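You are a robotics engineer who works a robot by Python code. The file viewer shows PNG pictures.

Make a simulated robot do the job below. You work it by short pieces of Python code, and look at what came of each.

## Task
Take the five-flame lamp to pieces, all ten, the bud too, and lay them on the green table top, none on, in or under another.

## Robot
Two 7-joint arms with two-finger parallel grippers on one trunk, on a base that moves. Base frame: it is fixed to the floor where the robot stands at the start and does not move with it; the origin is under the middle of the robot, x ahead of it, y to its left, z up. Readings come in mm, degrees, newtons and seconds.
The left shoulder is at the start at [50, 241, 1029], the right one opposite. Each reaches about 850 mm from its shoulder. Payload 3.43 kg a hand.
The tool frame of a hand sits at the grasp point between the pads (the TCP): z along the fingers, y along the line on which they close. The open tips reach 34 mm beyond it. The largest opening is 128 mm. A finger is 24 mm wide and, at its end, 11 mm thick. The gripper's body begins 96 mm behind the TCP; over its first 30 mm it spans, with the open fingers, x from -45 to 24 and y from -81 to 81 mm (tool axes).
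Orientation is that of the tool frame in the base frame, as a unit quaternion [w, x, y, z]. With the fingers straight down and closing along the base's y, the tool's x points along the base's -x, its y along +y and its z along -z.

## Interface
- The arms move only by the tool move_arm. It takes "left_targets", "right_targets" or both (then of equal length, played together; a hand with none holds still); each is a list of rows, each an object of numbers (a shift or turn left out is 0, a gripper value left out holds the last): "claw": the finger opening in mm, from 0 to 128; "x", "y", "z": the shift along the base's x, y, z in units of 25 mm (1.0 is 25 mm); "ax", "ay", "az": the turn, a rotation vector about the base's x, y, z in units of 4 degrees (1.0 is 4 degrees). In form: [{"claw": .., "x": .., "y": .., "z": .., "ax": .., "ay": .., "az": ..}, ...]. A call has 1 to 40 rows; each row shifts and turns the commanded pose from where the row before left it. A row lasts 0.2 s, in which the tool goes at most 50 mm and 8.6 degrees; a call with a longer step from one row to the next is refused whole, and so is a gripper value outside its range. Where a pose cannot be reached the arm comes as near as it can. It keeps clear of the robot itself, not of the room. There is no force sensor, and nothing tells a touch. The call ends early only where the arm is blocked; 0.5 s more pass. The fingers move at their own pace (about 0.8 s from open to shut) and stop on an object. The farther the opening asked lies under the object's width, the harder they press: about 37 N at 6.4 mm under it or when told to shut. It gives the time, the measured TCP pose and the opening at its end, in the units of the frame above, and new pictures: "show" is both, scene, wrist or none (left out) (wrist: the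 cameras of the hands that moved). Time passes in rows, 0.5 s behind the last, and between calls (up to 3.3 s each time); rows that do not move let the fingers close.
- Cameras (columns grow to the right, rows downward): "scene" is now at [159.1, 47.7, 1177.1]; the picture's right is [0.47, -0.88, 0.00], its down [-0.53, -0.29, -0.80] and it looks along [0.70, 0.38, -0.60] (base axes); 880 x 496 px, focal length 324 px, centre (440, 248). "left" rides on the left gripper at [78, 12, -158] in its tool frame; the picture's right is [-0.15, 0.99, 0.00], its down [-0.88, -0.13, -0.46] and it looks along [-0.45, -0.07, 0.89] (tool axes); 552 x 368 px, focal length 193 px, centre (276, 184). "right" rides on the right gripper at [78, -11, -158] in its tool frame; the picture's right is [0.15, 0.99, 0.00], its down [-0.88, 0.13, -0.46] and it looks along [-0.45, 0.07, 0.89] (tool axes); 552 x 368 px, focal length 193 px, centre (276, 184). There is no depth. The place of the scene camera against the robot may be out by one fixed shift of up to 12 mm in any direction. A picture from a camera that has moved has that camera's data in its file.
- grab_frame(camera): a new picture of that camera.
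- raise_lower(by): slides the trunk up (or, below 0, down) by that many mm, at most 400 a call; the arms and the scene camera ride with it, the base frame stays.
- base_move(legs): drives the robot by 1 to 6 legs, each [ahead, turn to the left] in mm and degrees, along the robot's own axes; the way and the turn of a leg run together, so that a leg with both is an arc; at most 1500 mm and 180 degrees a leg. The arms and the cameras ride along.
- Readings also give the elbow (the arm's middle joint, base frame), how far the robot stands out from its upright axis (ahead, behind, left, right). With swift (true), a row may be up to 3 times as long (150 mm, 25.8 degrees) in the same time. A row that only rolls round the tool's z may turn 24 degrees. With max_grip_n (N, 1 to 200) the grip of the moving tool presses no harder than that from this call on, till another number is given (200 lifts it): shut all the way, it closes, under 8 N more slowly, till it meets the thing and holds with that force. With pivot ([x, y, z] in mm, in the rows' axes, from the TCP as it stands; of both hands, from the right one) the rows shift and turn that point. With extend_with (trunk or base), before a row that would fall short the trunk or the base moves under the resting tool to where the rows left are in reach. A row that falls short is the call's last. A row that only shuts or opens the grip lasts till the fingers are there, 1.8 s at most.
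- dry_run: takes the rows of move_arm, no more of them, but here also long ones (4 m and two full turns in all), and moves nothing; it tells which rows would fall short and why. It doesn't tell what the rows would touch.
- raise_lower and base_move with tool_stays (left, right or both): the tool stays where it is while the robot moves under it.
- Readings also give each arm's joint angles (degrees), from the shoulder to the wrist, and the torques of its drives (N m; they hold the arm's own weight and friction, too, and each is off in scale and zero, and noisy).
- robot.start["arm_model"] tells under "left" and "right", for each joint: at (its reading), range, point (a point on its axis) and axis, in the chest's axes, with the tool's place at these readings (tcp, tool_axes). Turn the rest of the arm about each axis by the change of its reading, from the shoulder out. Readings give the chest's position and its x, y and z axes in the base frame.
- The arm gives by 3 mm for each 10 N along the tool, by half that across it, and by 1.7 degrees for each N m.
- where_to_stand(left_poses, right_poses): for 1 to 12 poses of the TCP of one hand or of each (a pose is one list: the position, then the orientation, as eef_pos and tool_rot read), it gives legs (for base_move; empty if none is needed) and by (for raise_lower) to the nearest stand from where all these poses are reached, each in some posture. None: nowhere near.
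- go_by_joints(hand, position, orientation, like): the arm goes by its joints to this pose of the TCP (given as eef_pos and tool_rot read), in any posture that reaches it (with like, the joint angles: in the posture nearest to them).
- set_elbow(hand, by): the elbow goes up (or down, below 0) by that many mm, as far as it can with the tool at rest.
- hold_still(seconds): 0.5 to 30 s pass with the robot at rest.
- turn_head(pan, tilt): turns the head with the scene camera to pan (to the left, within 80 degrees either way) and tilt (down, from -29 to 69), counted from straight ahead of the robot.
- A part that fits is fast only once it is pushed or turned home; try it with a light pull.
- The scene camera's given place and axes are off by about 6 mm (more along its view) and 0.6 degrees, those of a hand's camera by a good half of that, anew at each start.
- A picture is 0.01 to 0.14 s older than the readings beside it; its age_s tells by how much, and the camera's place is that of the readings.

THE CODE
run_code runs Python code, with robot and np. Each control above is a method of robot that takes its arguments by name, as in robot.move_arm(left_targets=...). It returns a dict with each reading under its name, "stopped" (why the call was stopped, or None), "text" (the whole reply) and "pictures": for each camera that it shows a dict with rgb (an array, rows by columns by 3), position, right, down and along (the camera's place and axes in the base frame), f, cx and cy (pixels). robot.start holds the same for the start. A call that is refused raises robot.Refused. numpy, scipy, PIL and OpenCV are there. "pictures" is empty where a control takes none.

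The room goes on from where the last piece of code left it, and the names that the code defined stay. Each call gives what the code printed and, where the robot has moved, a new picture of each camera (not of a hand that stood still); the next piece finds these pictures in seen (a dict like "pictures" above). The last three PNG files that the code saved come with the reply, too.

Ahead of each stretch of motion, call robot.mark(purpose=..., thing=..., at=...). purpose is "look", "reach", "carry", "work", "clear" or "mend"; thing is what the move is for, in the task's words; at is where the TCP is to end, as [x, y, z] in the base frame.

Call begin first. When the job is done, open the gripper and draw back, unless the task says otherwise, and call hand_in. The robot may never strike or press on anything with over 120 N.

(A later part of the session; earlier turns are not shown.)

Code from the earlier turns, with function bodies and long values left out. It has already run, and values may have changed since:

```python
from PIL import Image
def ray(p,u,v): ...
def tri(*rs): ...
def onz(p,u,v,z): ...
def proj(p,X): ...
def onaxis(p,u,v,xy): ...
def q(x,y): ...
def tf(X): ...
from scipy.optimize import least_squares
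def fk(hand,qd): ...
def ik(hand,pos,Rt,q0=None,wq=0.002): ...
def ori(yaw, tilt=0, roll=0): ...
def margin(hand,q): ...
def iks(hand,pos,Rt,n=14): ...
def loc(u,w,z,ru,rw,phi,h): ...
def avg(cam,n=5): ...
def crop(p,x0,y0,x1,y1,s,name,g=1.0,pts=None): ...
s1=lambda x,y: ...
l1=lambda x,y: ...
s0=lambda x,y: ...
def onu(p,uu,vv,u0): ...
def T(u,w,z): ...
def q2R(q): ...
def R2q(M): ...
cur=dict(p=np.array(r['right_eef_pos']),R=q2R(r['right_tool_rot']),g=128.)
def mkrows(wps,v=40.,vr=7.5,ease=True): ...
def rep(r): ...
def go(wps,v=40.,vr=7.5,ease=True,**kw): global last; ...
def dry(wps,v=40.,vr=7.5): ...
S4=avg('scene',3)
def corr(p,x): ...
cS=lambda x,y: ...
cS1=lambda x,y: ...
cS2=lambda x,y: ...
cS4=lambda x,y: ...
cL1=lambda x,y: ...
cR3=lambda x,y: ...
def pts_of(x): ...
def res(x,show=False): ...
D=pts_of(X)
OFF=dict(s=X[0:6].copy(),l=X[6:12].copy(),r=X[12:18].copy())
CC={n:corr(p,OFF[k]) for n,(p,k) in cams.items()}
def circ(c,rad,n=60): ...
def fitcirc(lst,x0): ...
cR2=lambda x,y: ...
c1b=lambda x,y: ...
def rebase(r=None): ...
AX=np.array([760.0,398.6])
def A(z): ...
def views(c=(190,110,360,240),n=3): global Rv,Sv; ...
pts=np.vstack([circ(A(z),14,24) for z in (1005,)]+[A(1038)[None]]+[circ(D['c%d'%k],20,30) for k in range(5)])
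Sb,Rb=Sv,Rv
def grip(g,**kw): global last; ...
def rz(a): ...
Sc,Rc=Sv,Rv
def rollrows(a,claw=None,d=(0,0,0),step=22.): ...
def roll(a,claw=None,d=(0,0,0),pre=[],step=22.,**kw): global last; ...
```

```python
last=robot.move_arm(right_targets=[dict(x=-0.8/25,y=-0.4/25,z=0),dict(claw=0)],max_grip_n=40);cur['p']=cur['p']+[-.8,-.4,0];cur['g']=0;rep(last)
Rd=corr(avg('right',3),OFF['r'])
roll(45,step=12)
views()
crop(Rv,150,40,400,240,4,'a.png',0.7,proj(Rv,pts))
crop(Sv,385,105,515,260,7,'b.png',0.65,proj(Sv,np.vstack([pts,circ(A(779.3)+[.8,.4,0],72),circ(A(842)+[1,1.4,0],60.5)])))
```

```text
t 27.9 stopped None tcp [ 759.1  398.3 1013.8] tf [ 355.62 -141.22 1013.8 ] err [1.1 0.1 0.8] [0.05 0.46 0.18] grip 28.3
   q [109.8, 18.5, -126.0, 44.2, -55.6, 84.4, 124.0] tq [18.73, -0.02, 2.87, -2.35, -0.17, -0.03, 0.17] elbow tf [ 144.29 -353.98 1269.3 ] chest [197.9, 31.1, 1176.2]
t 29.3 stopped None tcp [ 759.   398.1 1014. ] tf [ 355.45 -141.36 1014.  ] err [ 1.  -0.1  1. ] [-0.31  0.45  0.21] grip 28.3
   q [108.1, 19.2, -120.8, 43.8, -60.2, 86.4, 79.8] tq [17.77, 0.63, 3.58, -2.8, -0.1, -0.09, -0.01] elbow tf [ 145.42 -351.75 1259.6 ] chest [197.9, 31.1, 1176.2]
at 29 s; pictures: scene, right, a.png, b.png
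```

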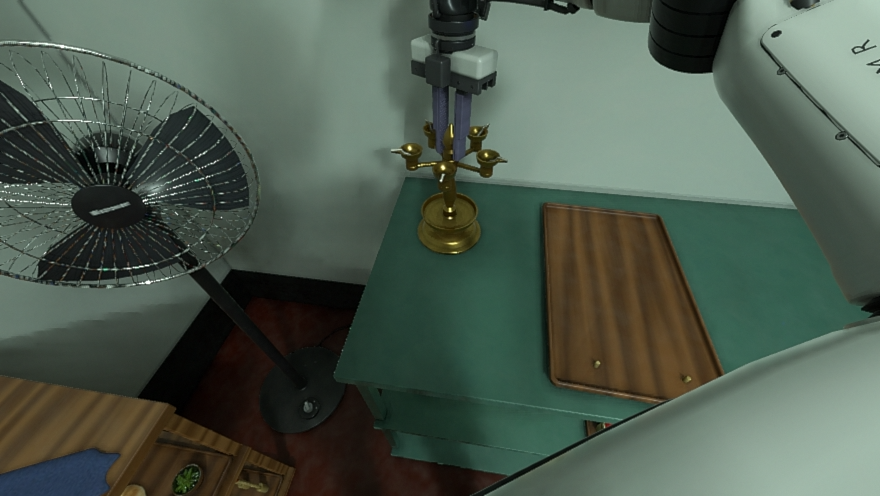

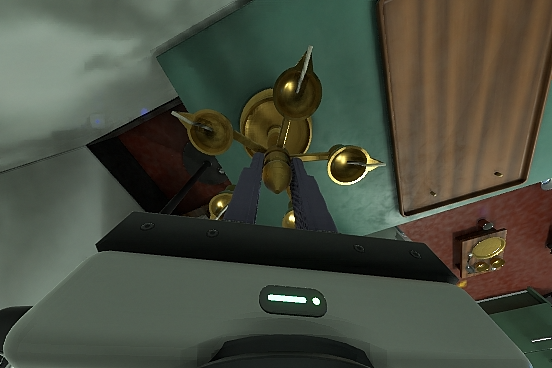

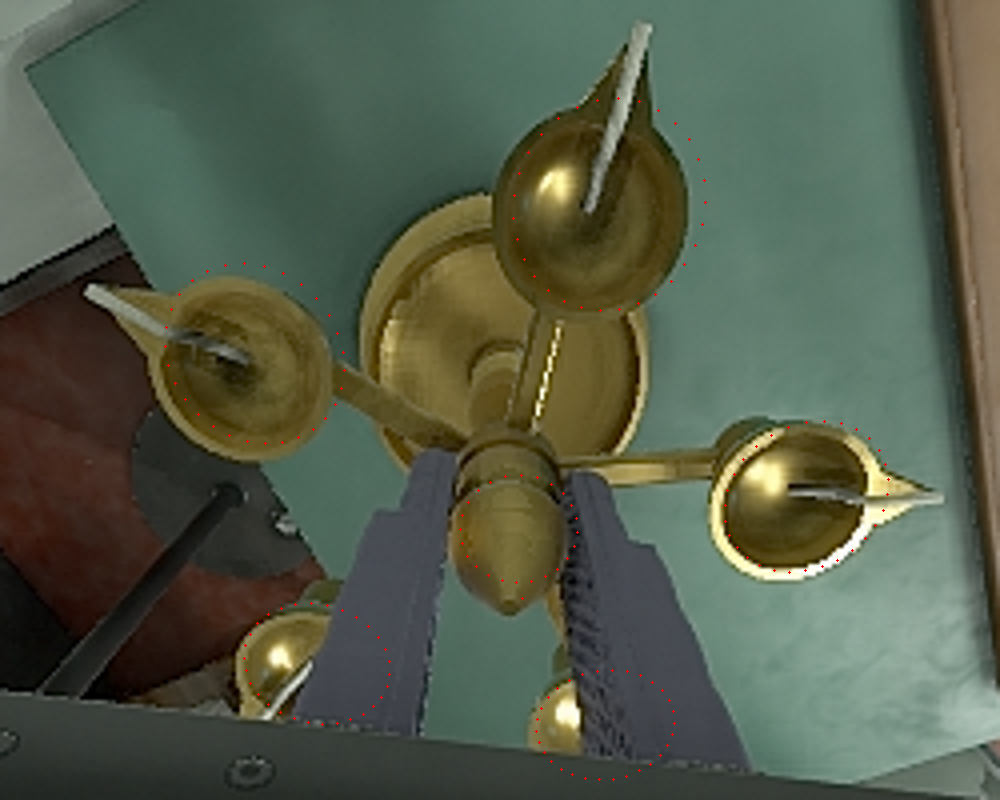

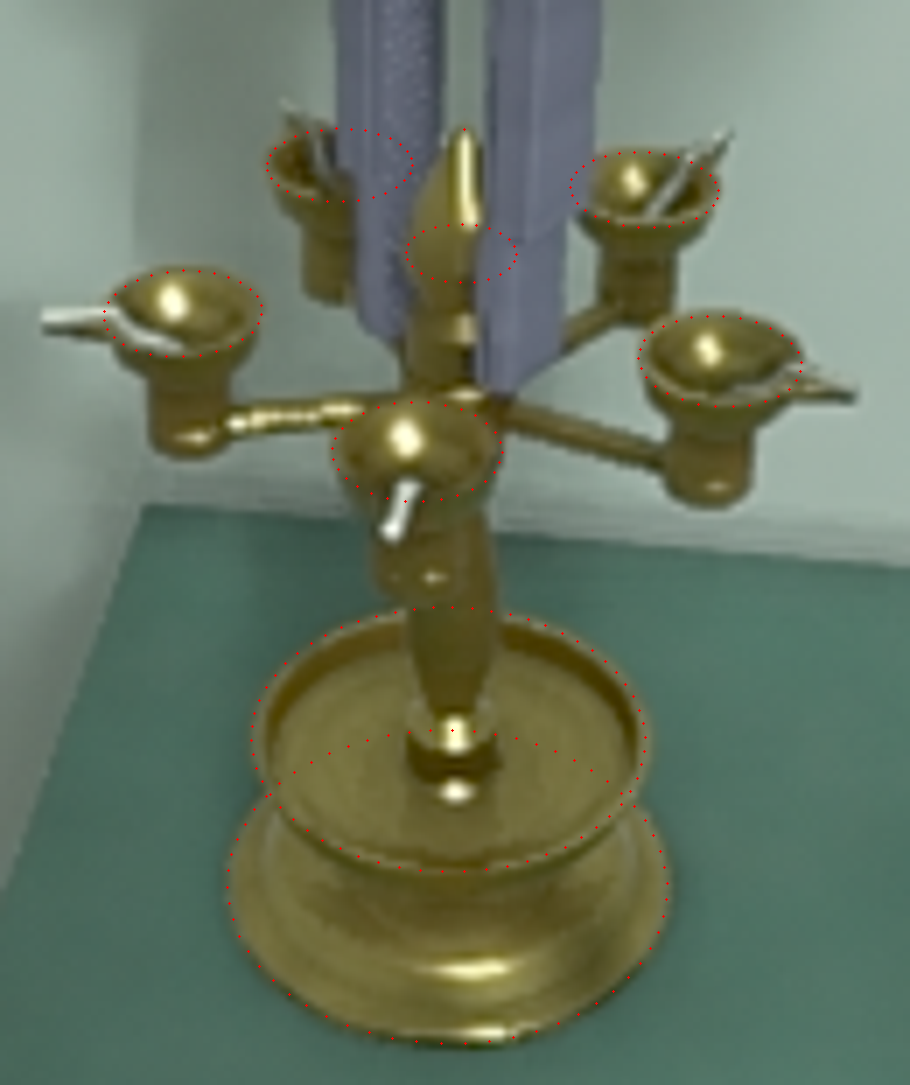

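```python
Re=corr(avg('right',2),OFF['r'])
print(Rv['position'],Re['position'],Rv['right'],Re['right'],last['right_tool_rot'])
tb=np.array([T(3+u,5,776.5) for u in np.arange(0,560,20)]+[D['trayBL'],D['peg1'],D['peg2']])
crop(Re,120,0,552,260,3,'a.png',0.7,proj(Re,np.vstack([pts,tb])))
crop(Rd,120,0,552,260,3,'b.png',0.7,proj(Rd,np.vstack([pts,tb])))
```

```text
[ 835.32  405.57 1172.99] [ 835.32  405.57 1172.99] [ 0.03 -1.    0.01] [ 0.03 -1.    0.01] [0.0, 0.998, -0.055, -0.003]
at 29 s; pictures: a.png, b.png
```

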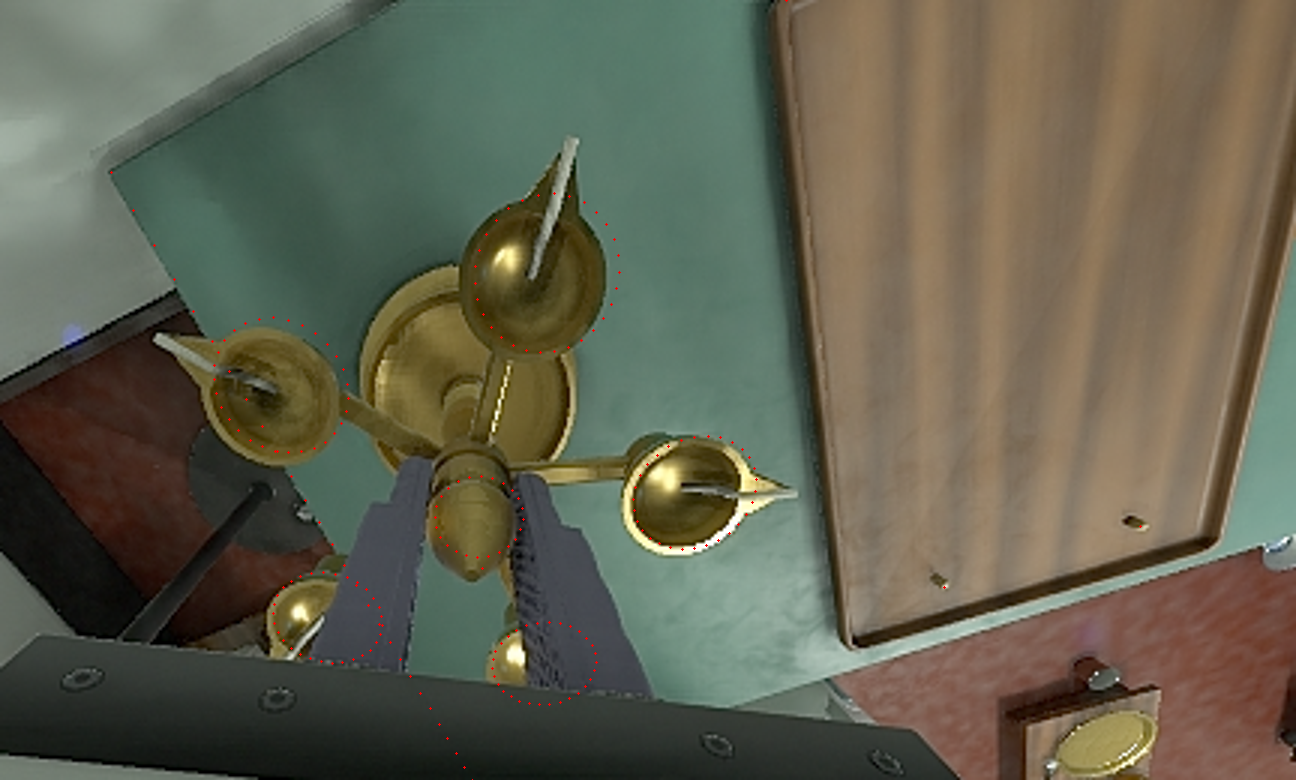

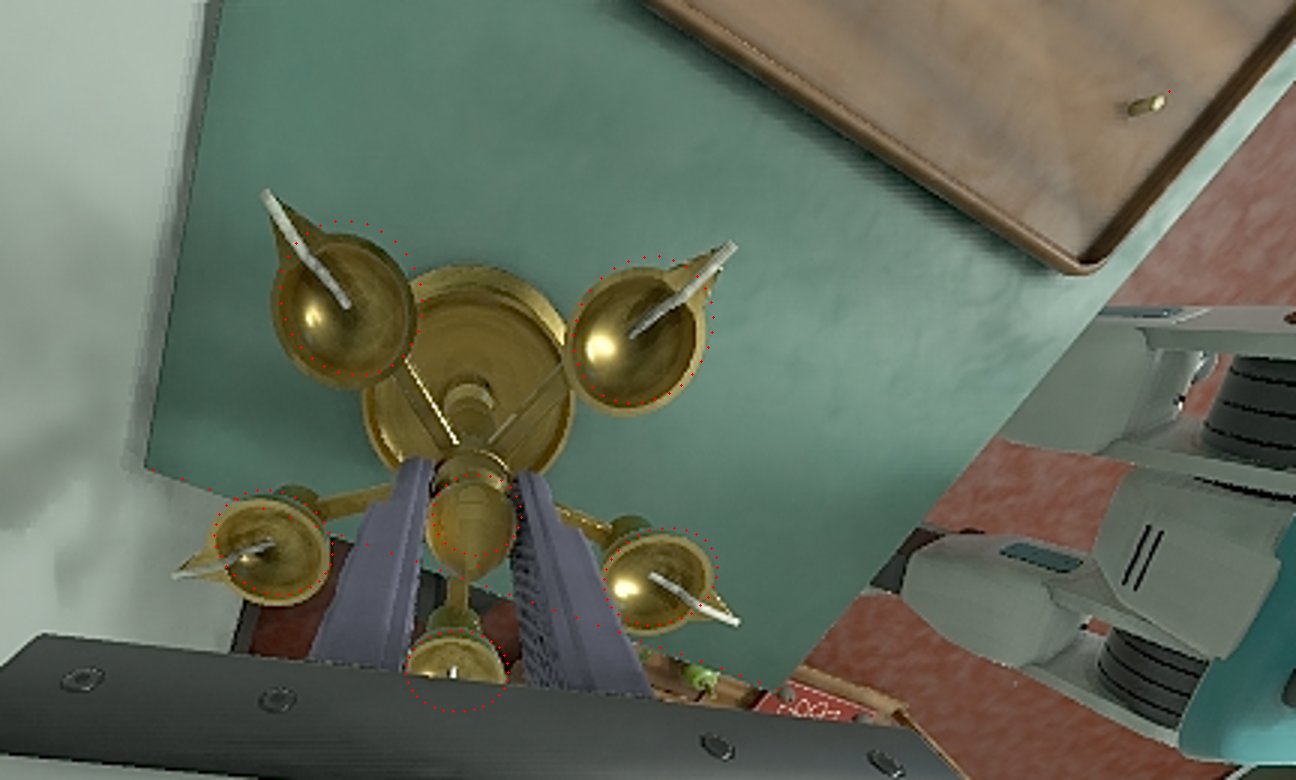

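```python
robot.mark(purpose="work",thing="bud of the lamp",at=A(1018).tolist())
roll(235,d=(0,0,4),step=20)
views()
lowpts=np.vstack([pts,circ(A(779.3)+[.8,.4,0],72),circ(A(842)+[1,1.4,0],60.5)])
crop(Rv,200,100,350,220,7,'a.png',0.7)
crop(Sv,385,105,515,260,7,'b.png',0.65,proj(Sv,lowpts))
```

```text
t 32.2 stopped None tcp [ 758.1  397.8 1015.4] tf [ 354.51 -141.26 1015.4 ] err [ 0.1 -0.4 -1.6] [0.28 0.2  0.44] grip 28.3
   q [102.2, 21.7, -103.3, 44.2, -76.0, 92.1, -152.5] tq [23.13, 0.28, 4.91, -2.12, -0.33, -0.33, -0.02] elbow tf [ 154.56 -361.79 1234.5 ] chest [197.6, 30.1, 1178.5]
at 32 s; pictures: scene, right, a.png, b.png
```

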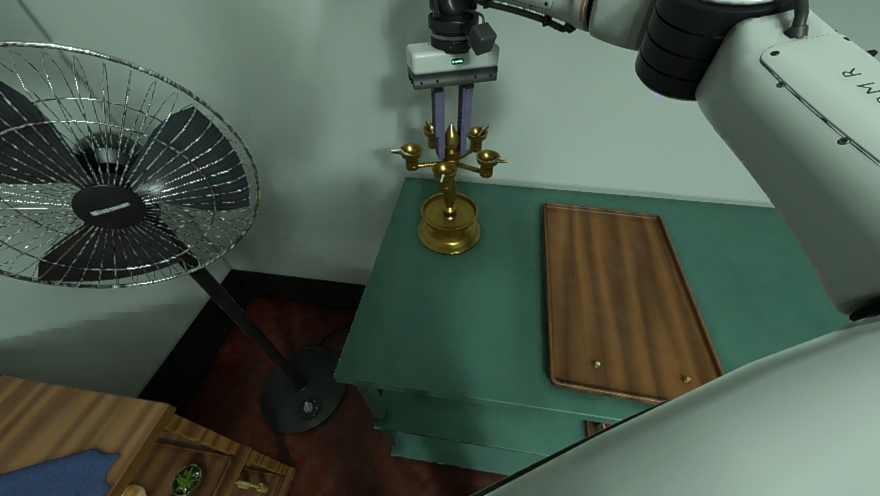

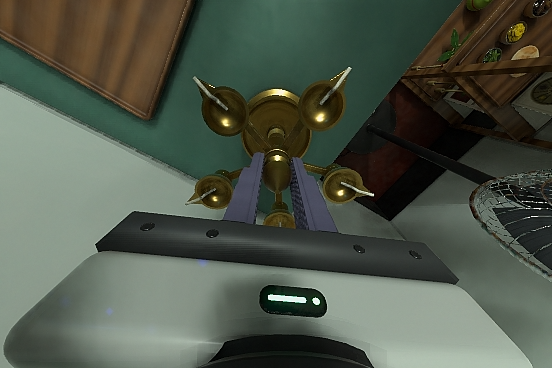

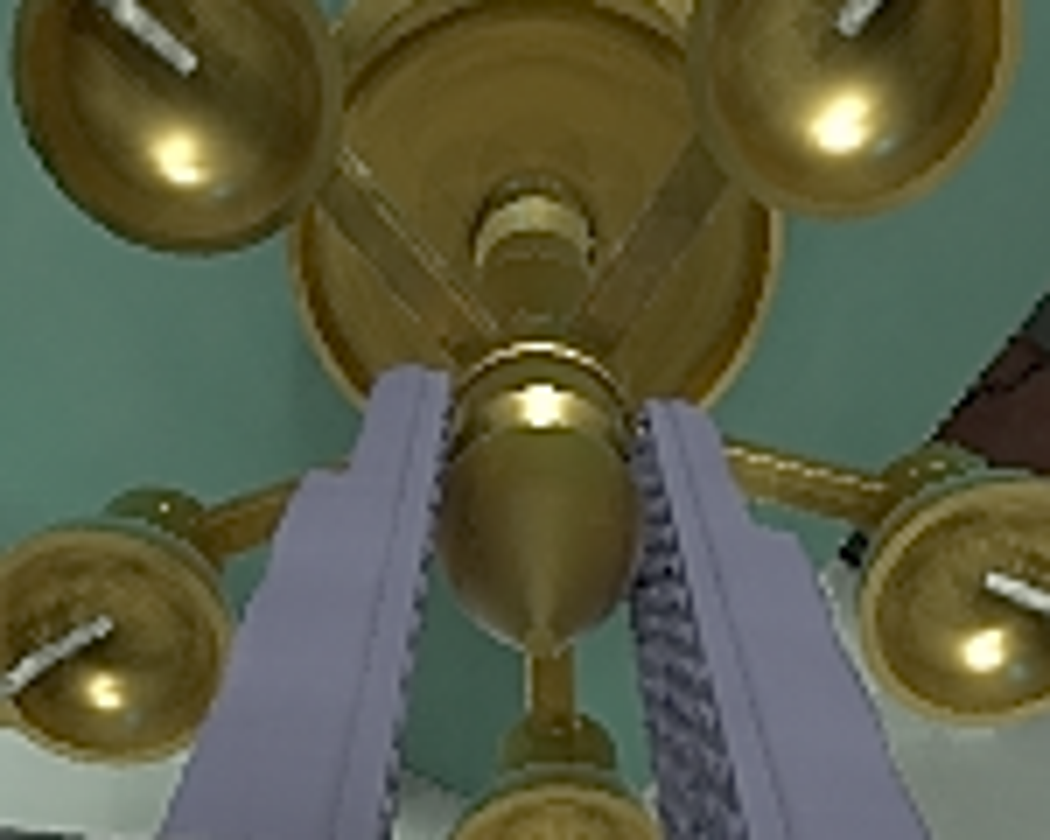

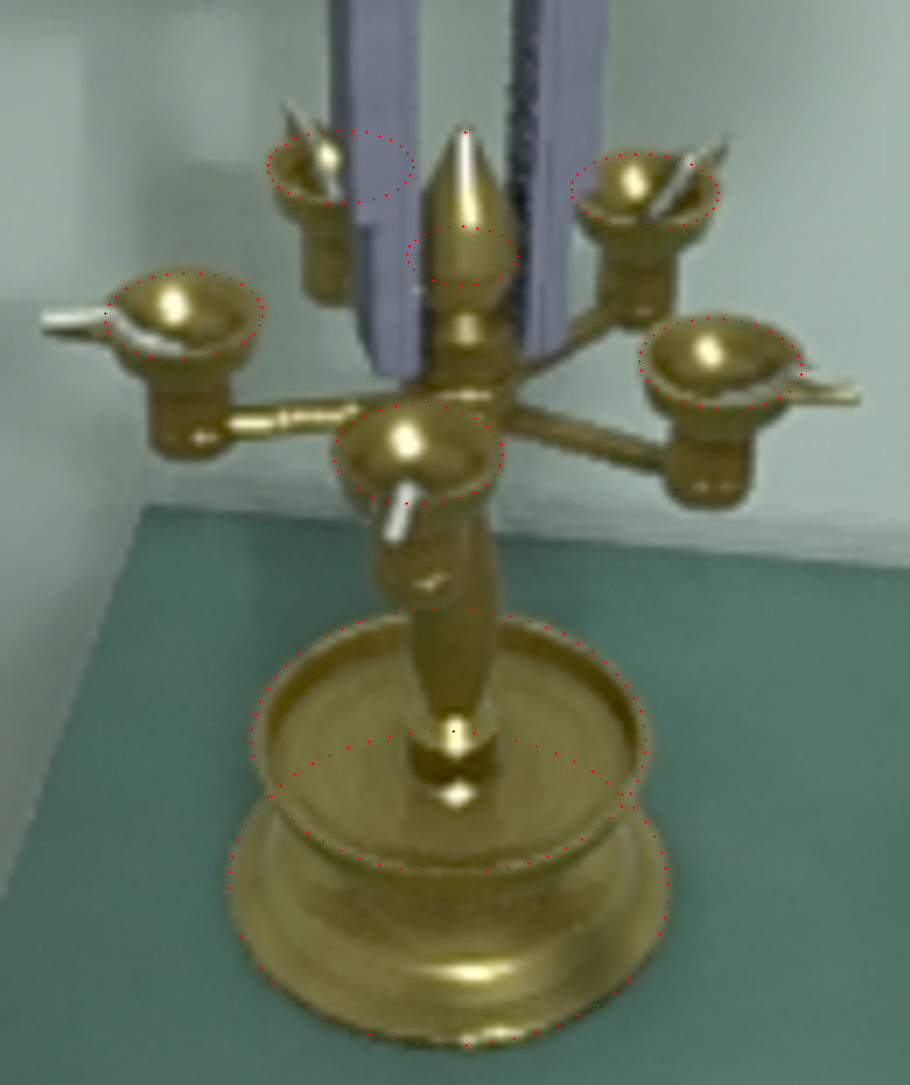

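```python
Rf=Rv;Sf=Sv
crop(Rd,170,55,380,215,6,'a.png',0.8)
crop(Rf,180,55,390,215,6,'b.png',0.8)
ims=[np.asarray(s['rgb'])[115:185,425:475] for s in (S4,Sb,Sc,Sf)]
a=np.hstack(ims);Image.fromarray((255*(a/255)**0.7).astype(np.uint8)).resize((200*7,70*7),Image.BICUBIC).save('c.png')
```

```text
at 32 s; pictures: a.png, b.png, c.png
```

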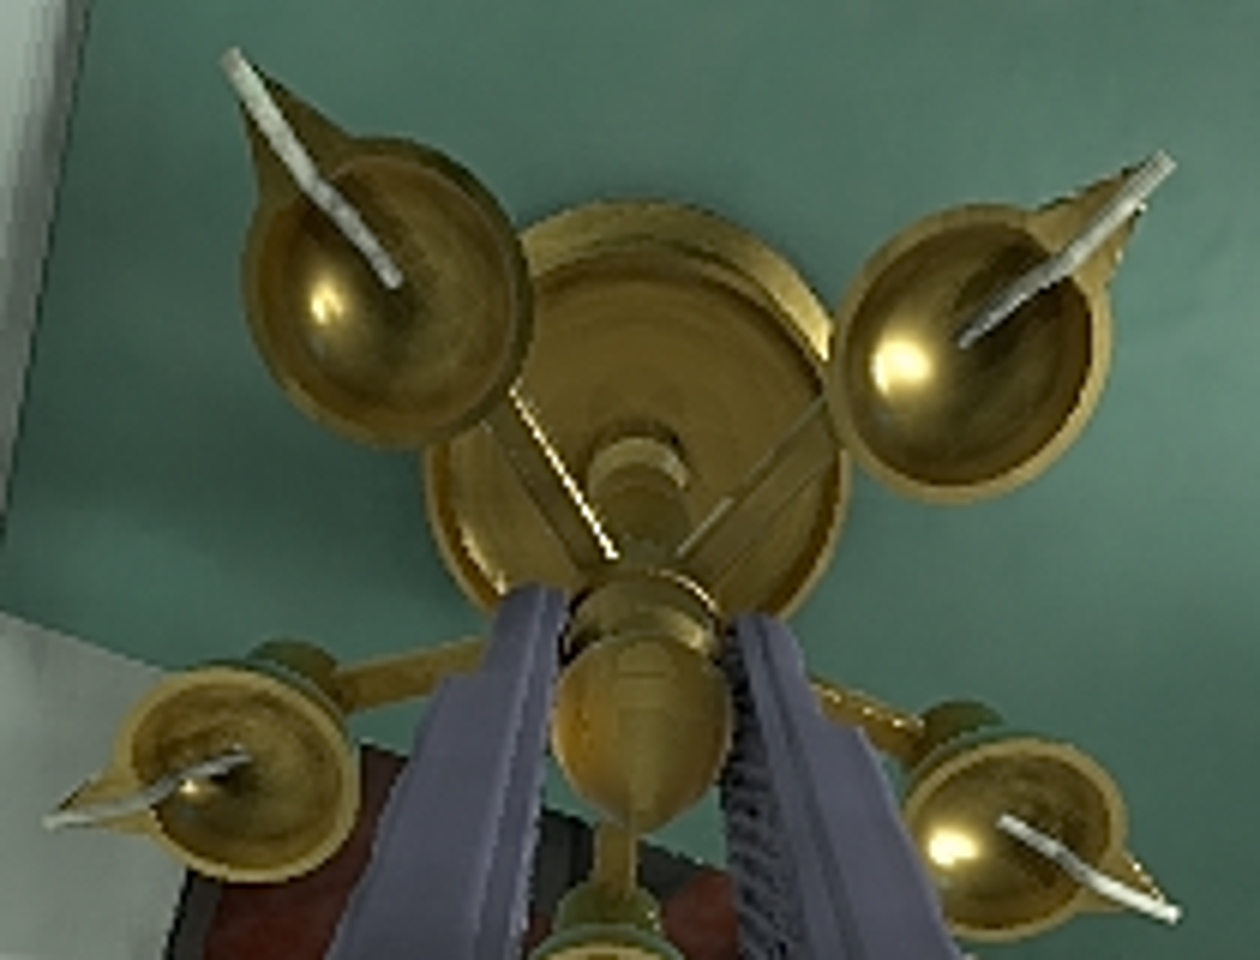

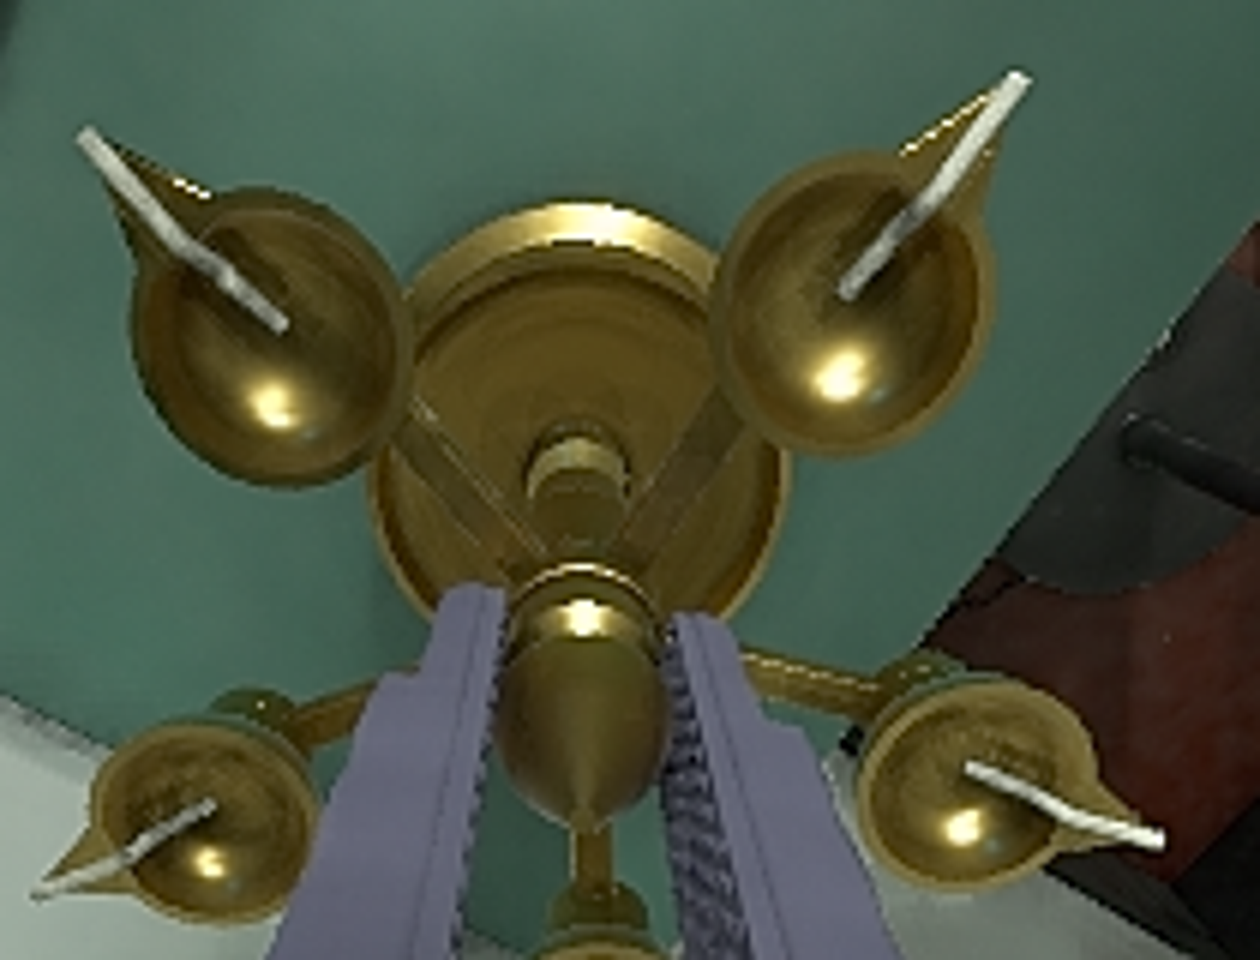

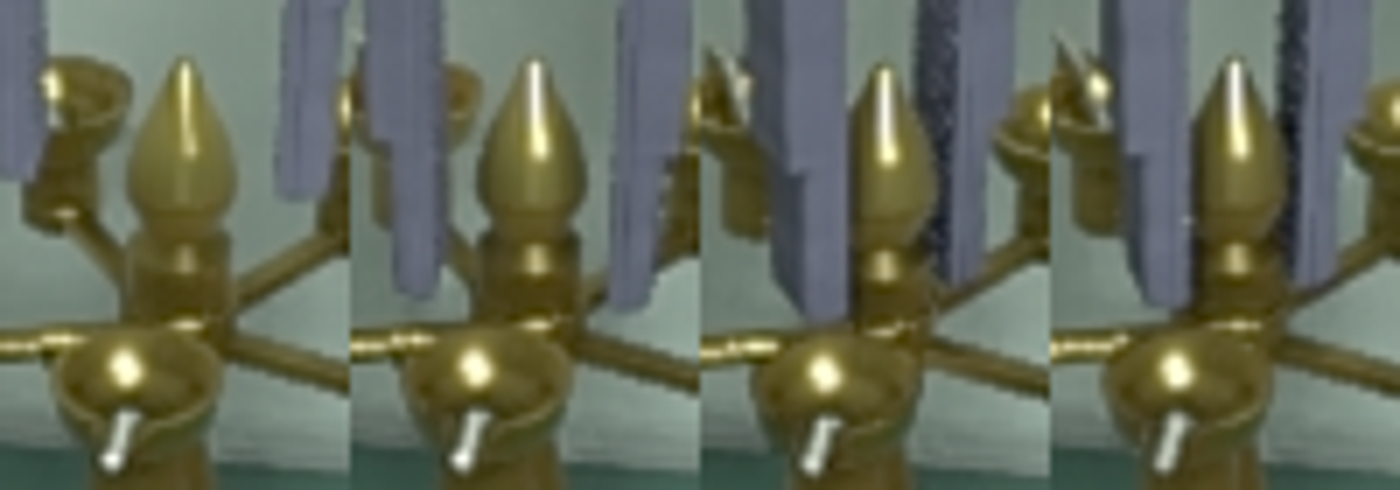

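```python
wd=dict(o=[(230,52),(1168,158),(1178,915),(45,823)],i=[(396,283),(962,345),(1003,821),(248,754)])
wf=dict(o=[(85,132),(1020,76),(1163,840),(30,893)],i=[(285,327),(845,296),(967,767),(215,804)])
def rad_at(p,x0,ww,z):
    Q=np.array([onz(p,x0+u/6,55+v/6,z) for u,v in ww])[:,:2]
    s=least_squares(lambda c:np.linalg.norm(Q-c[:2],axis=1)-c[2],[*AX,100]);return s.x,s.fun
for n,p,x0,w in(('before',Rd,170,wd),('after',Rf,180,wf)):
    zc=p['position'][2];c,f=rad_at(p,x0,w['o'],zc-175)
    print(n,zc,c,f,'depth for r=106.5:',175*106.5/c[2])
```

```text
before 1172.6931684521005 [758.25 402.54 106.46] [ 0.03 -0.03  0.02 -0.02] depth for r=106.5: 175.06220397472788
after 1173.5822396914764 [760.24 398.96 105.61] [ 0.04 -0.04  0.02 -0.02] depth for r=106.5: 176.48095984367032
at 32 s; pictures: none, as the robot has not moved
```

```python
def stroke(back,fwd,gopen,down=2.5,up=4.,dxy=(0,0),**kw):
    global last
    rows=[dict(claw=float(gopen))]+rollrows(-back,d=(dxy[0],dxy[1],-down),step=23)+[dict(claw=0.)]+rollrows(fwd,d=(0,0,up),step=23)
    last=robot.move_arm(right_targets=rows,**kw)
    cur['p']=cur['p']+[dxy[0],dxy[1],up-down];cur['R']=rz(fwd-back)@cur['R'];cur['g']=0;rep(last)
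    if last['stopped']: print(last['text'])
robot.mark(purpose="work",thing="bud of the lamp",at=A(1018).tolist())
stroke(299,299,40,dxy=(0.5,0.1))
views()
crop(Rv,180,55,390,215,5,'a.png',0.8)
ims=[np.asarray(s['rgb'])[115:185,425:475] for s in (S4,Sf,Sv)]
a=np.hstack(ims);Image.fromarray((255*(a/255)**0.7).astype(np.uint8)).resize((150*8,70*8),Image.BICUBIC).save('c.png')
```

```text
t 39.8 stopped None tcp [ 758.9  397.8 1016.1] tf [ 355.23 -141.59 1016.1 ] err [ 0.4 -0.5 -2.4] [ 0.27 -0.05  0.29] grip 28.2
   q [101.9, 21.9, -103.0, 44.9, -76.5, 91.9, -152.1] tq [22.89, 0.97, 5.38, -2.27, -0.37, -0.36, -0.04] elbow tf [ 153.49 -367.24 1238.1 ] chest [196.6, 31.4, 1180.2]
at 40 s; pictures: scene, a.png, c.png
```

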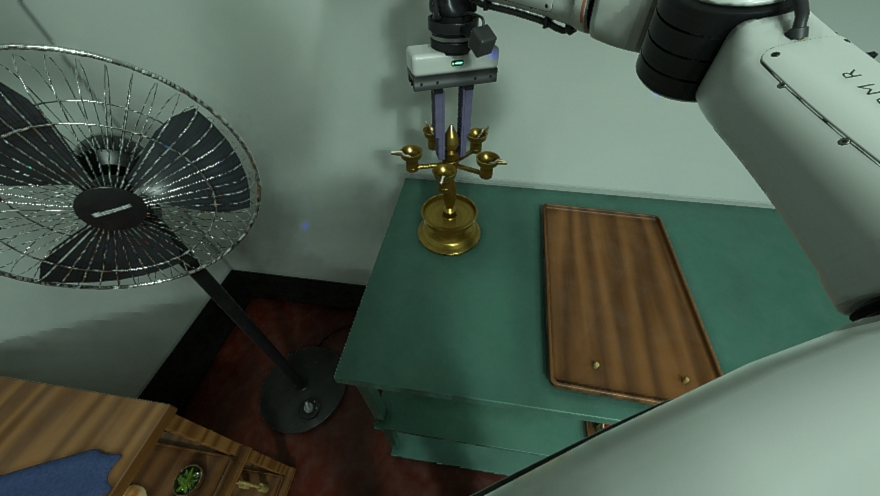

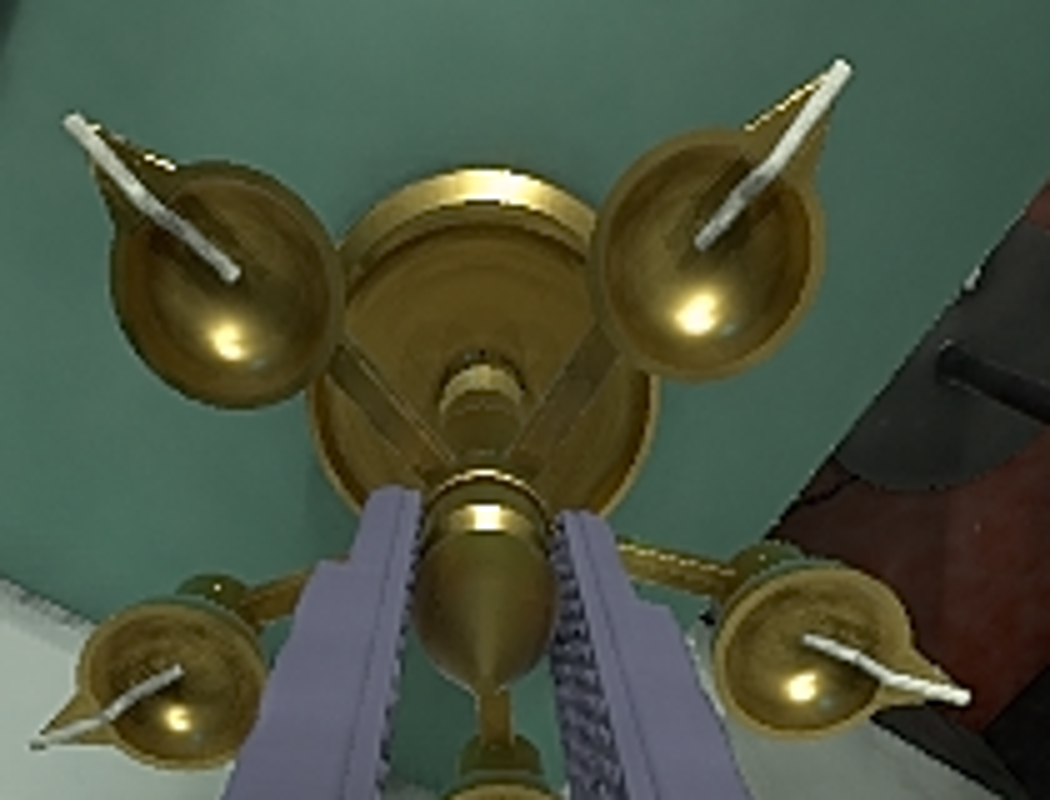

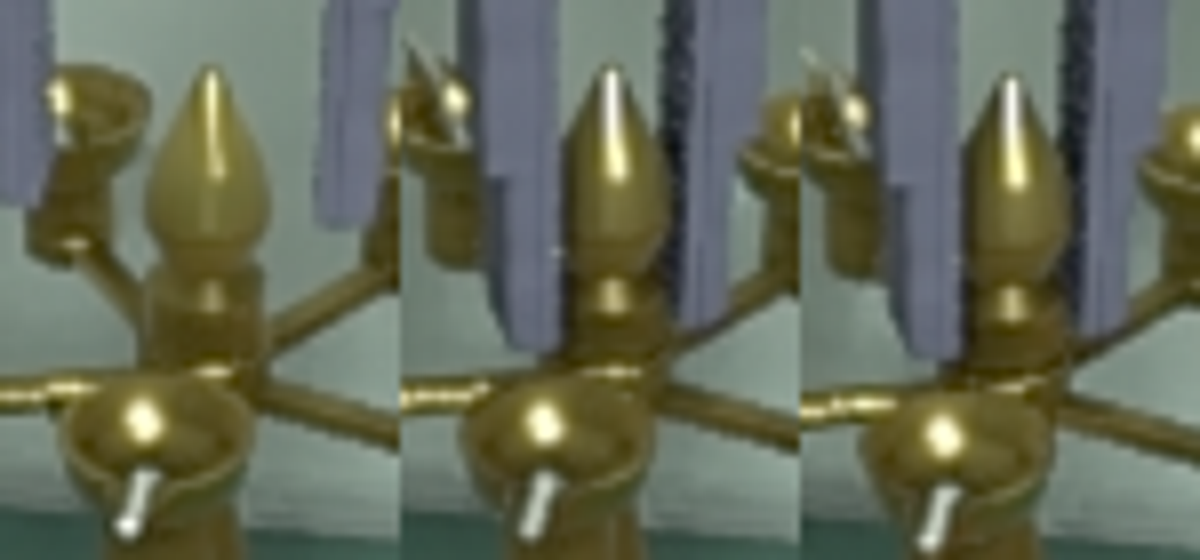

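```python
def depth(p,x0,s,ww):
    zc=p['position'][2];c,f=rad_at(p,x0,[(u*6/s,v*6/s) for u,v in ww],zc-175);print(c,f,'depth',175*106.5/c[2])
depth(Rv,180,5,[(70,118),(843,64),(968,697),(31,745)])
```

```text
[760.08 398.88 104.97] [ 0.1  -0.1   0.06 -0.06] depth 177.55855702943896
at 40 s; pictures: none, as the robot has not moved
```

```python
stroke(299,299,40,down=2.7,up=4.2)
views()
crop(Rv,180,55,390,215,5,'a.png',0.8)
ims=[np.asarray(s['rgb'])[115:185,425:475] for s in (S4,Sf,Sv)]
a=np.hstack(ims);Image.fromarray((255*(a/255)**0.7).astype(np.uint8)).resize((150*8,70*8),Image.BICUBIC).save('c.png')
```

```text
t 47.6 stopped None tcp [ 759.4  398.1 1017.6] tf [ 355.81 -141.53 1017.6 ] err [ 0.9 -0.2 -2.4] [ 0.01 -0.04  0.18] grip 28.4
   q [102.1, 21.5, -103.0, 44.2, -76.4, 92.3, -152.4] tq [23.04, 0.14, 5.63, -1.86, -0.18, -0.79, -0.1] elbow tf [ 154.34 -360.59 1237.1 ] chest [196.6, 29.0, 1180.3]
at 48 s; pictures: scene, a.png, c.png
```

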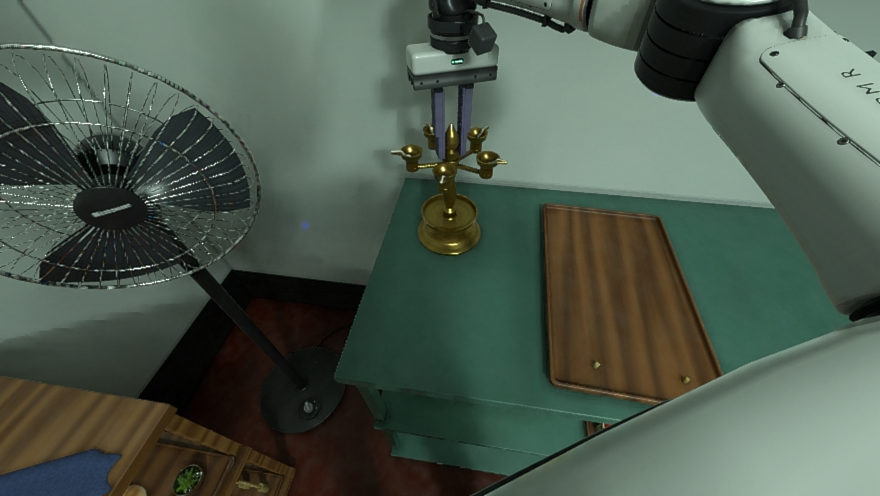

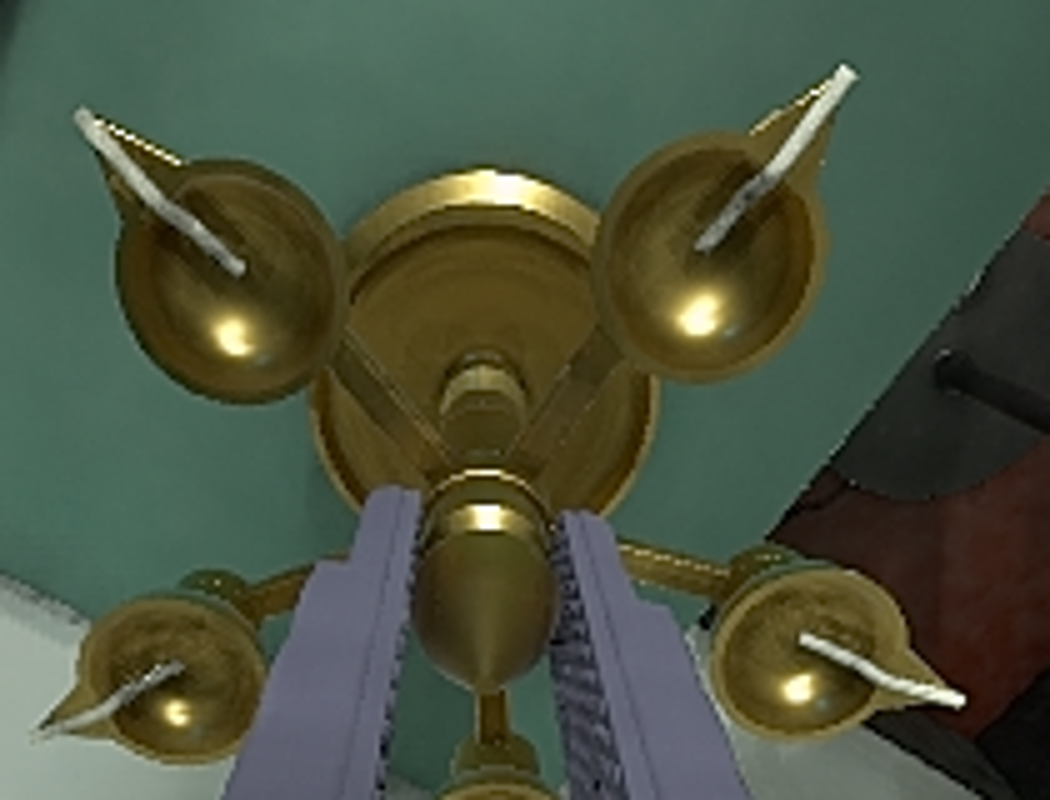

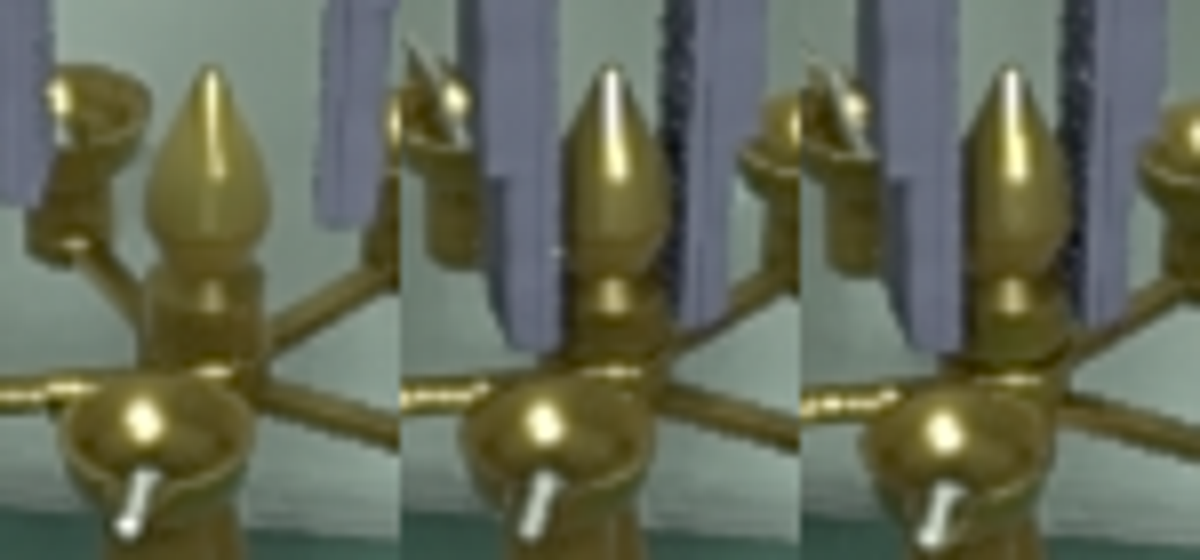

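```python
for i in range(2):
    z0=last['right_eef_pos'][2]
    robot.mark(purpose="work",thing="bud of the lamp",at=A(z0+1.3).tolist())
    stroke(299,299,40,down=2.8,up=4.1)
    ez=last['right_eef_pos'][2]-cur['p'][2]
    if last['stopped'] or ez>-1.2 or last['right_joint torques'][0]<21.3: break
views()
crop(Rv,180,55,390,215,5,'a.png',0.8)
ims=[np.asarray(s['rgb'])[115:185,425:475] for s in (S4,Sf,Sv)]
a=np.hstack(ims);Image.fromarray((255*(a/255)**0.7).astype(np.uint8)).resize((150*8,70*8),Image.BICUBIC).save('c.png')
```

```text
t 55.5 stopped None tcp [ 758.7  398.5 1018.8] tf [ 355.34 -140.88 1018.8 ] err [ 0.2  0.2 -2.5] [ 0.43  0.15 -0.07] grip 28.1
   q [102.6, 21.7, -103.0, 44.2, -75.9, 92.5, -152.3] tq [23.43, 0.43, 4.95, -1.43, -0.09, 0.1, -0.15] elbow tf [ 152.53 -365.48 1236.8 ] chest [196.1, 31.2, 1177.2]
t 63.3 stopped None tcp [ 758.8  399.6 1023.2] tf [ 355.89 -139.92 1023.2 ] err [0.3 1.3 0.6] [0.28 0.2  0.29] grip 27.9
   q [101.9, 21.6, -101.5, 43.8, -77.3, 93.0, -152.7] tq [19.29, -0.12, 3.65, -1.53, -0.18, -0.07, -0.07] elbow tf [ 155.11 -364.9  1238.2 ] chest [197.2, 29.4, 1181.3]
at 63 s; pictures: scene, right, a.png, c.png
```

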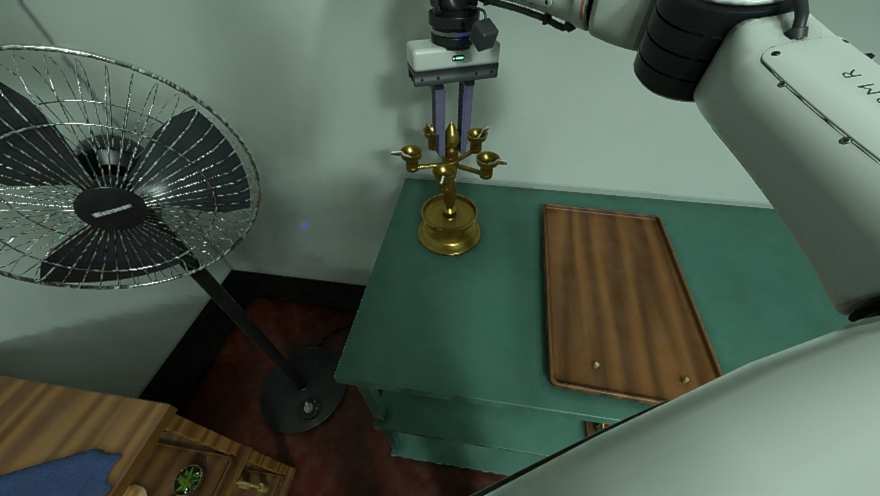

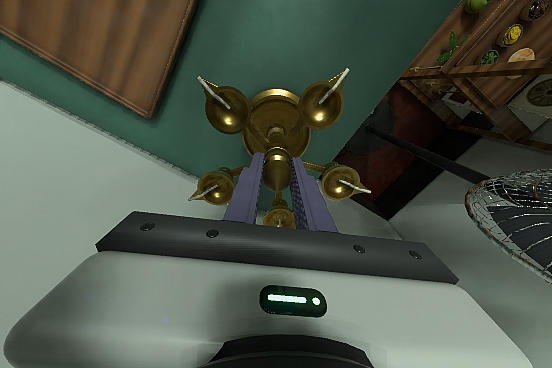

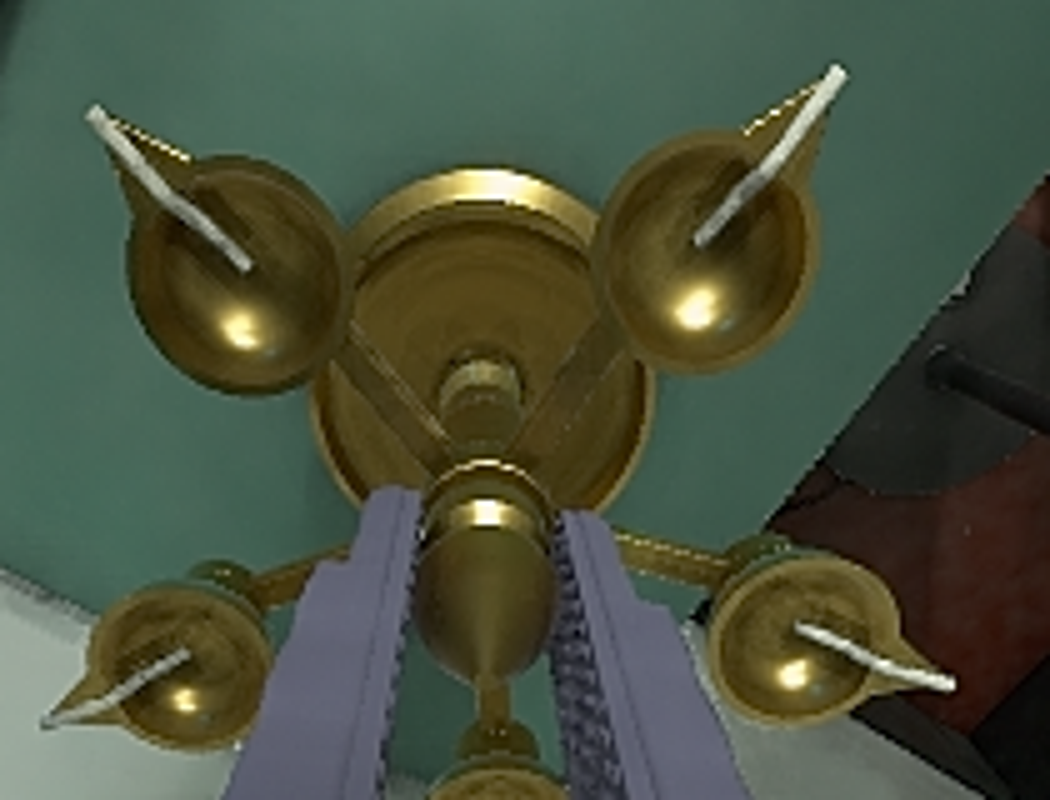

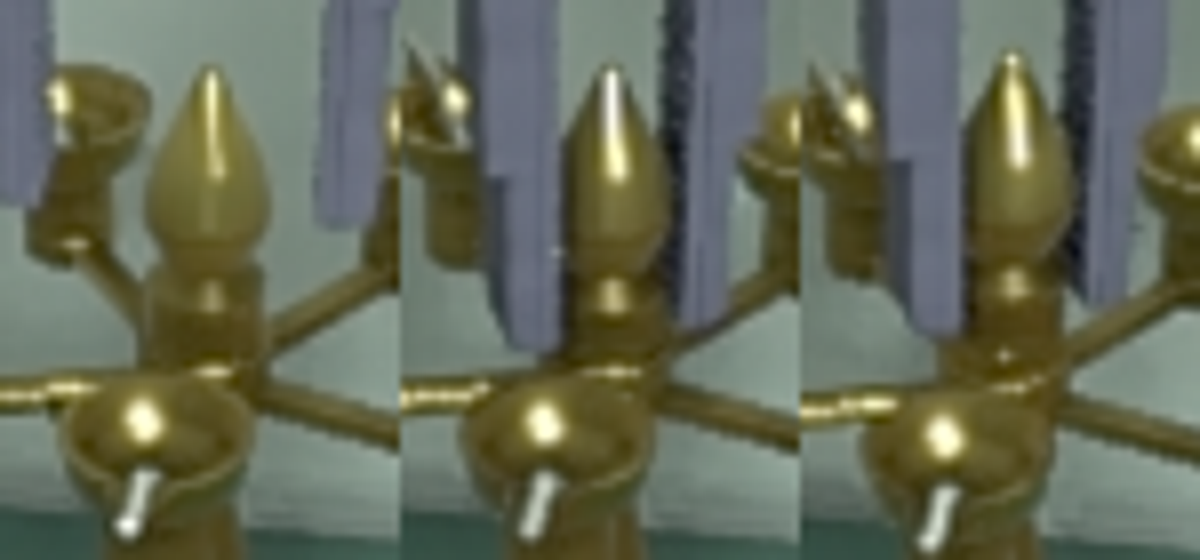

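```python
for uv in [(497,250),(497,450),(500,570)]: print('tray edge',tf(onz(CC['R2'],20+uv[0]/3,20+uv[1]/3,790)))
BUD=T(118,-212,820)
robot.mark(purpose="carry",thing="bud of the lamp",at=BUD.tolist())
p=cur['p'].copy()
go([(p+[0,0,14],cur['R'],0,8),(p+[0,0,38],cur['R'],0,15)])
views()
crop(Sv,400,95,505,185,9,'a.png',0.65)
```

```text
tray edge [ 102.37 -336.76  790.  ]
tray edge [ 261.12 -347.34  790.  ]
tray edge [ 384.54 -352.82  790.  ]
t 64.6 stopped None tcp [ 759.6  399.3 1062.6] tf [ 356.5  -140.52 1062.6 ] err [1.1 1.  2. ] [0.38 0.25 0.18] grip 27.9
   q [105.1, 19.8, -100.6, 39.8, -76.8, 97.3, -154.5] tq [20.04, -0.45, 3.68, -1.65, -0.12, 0.07, -0.05] elbow tf [ 148.93 -356.33 1254.9 ] chest [197.1, 29.4, 1181.3]
at 65 s; pictures: scene, right, a.png
```

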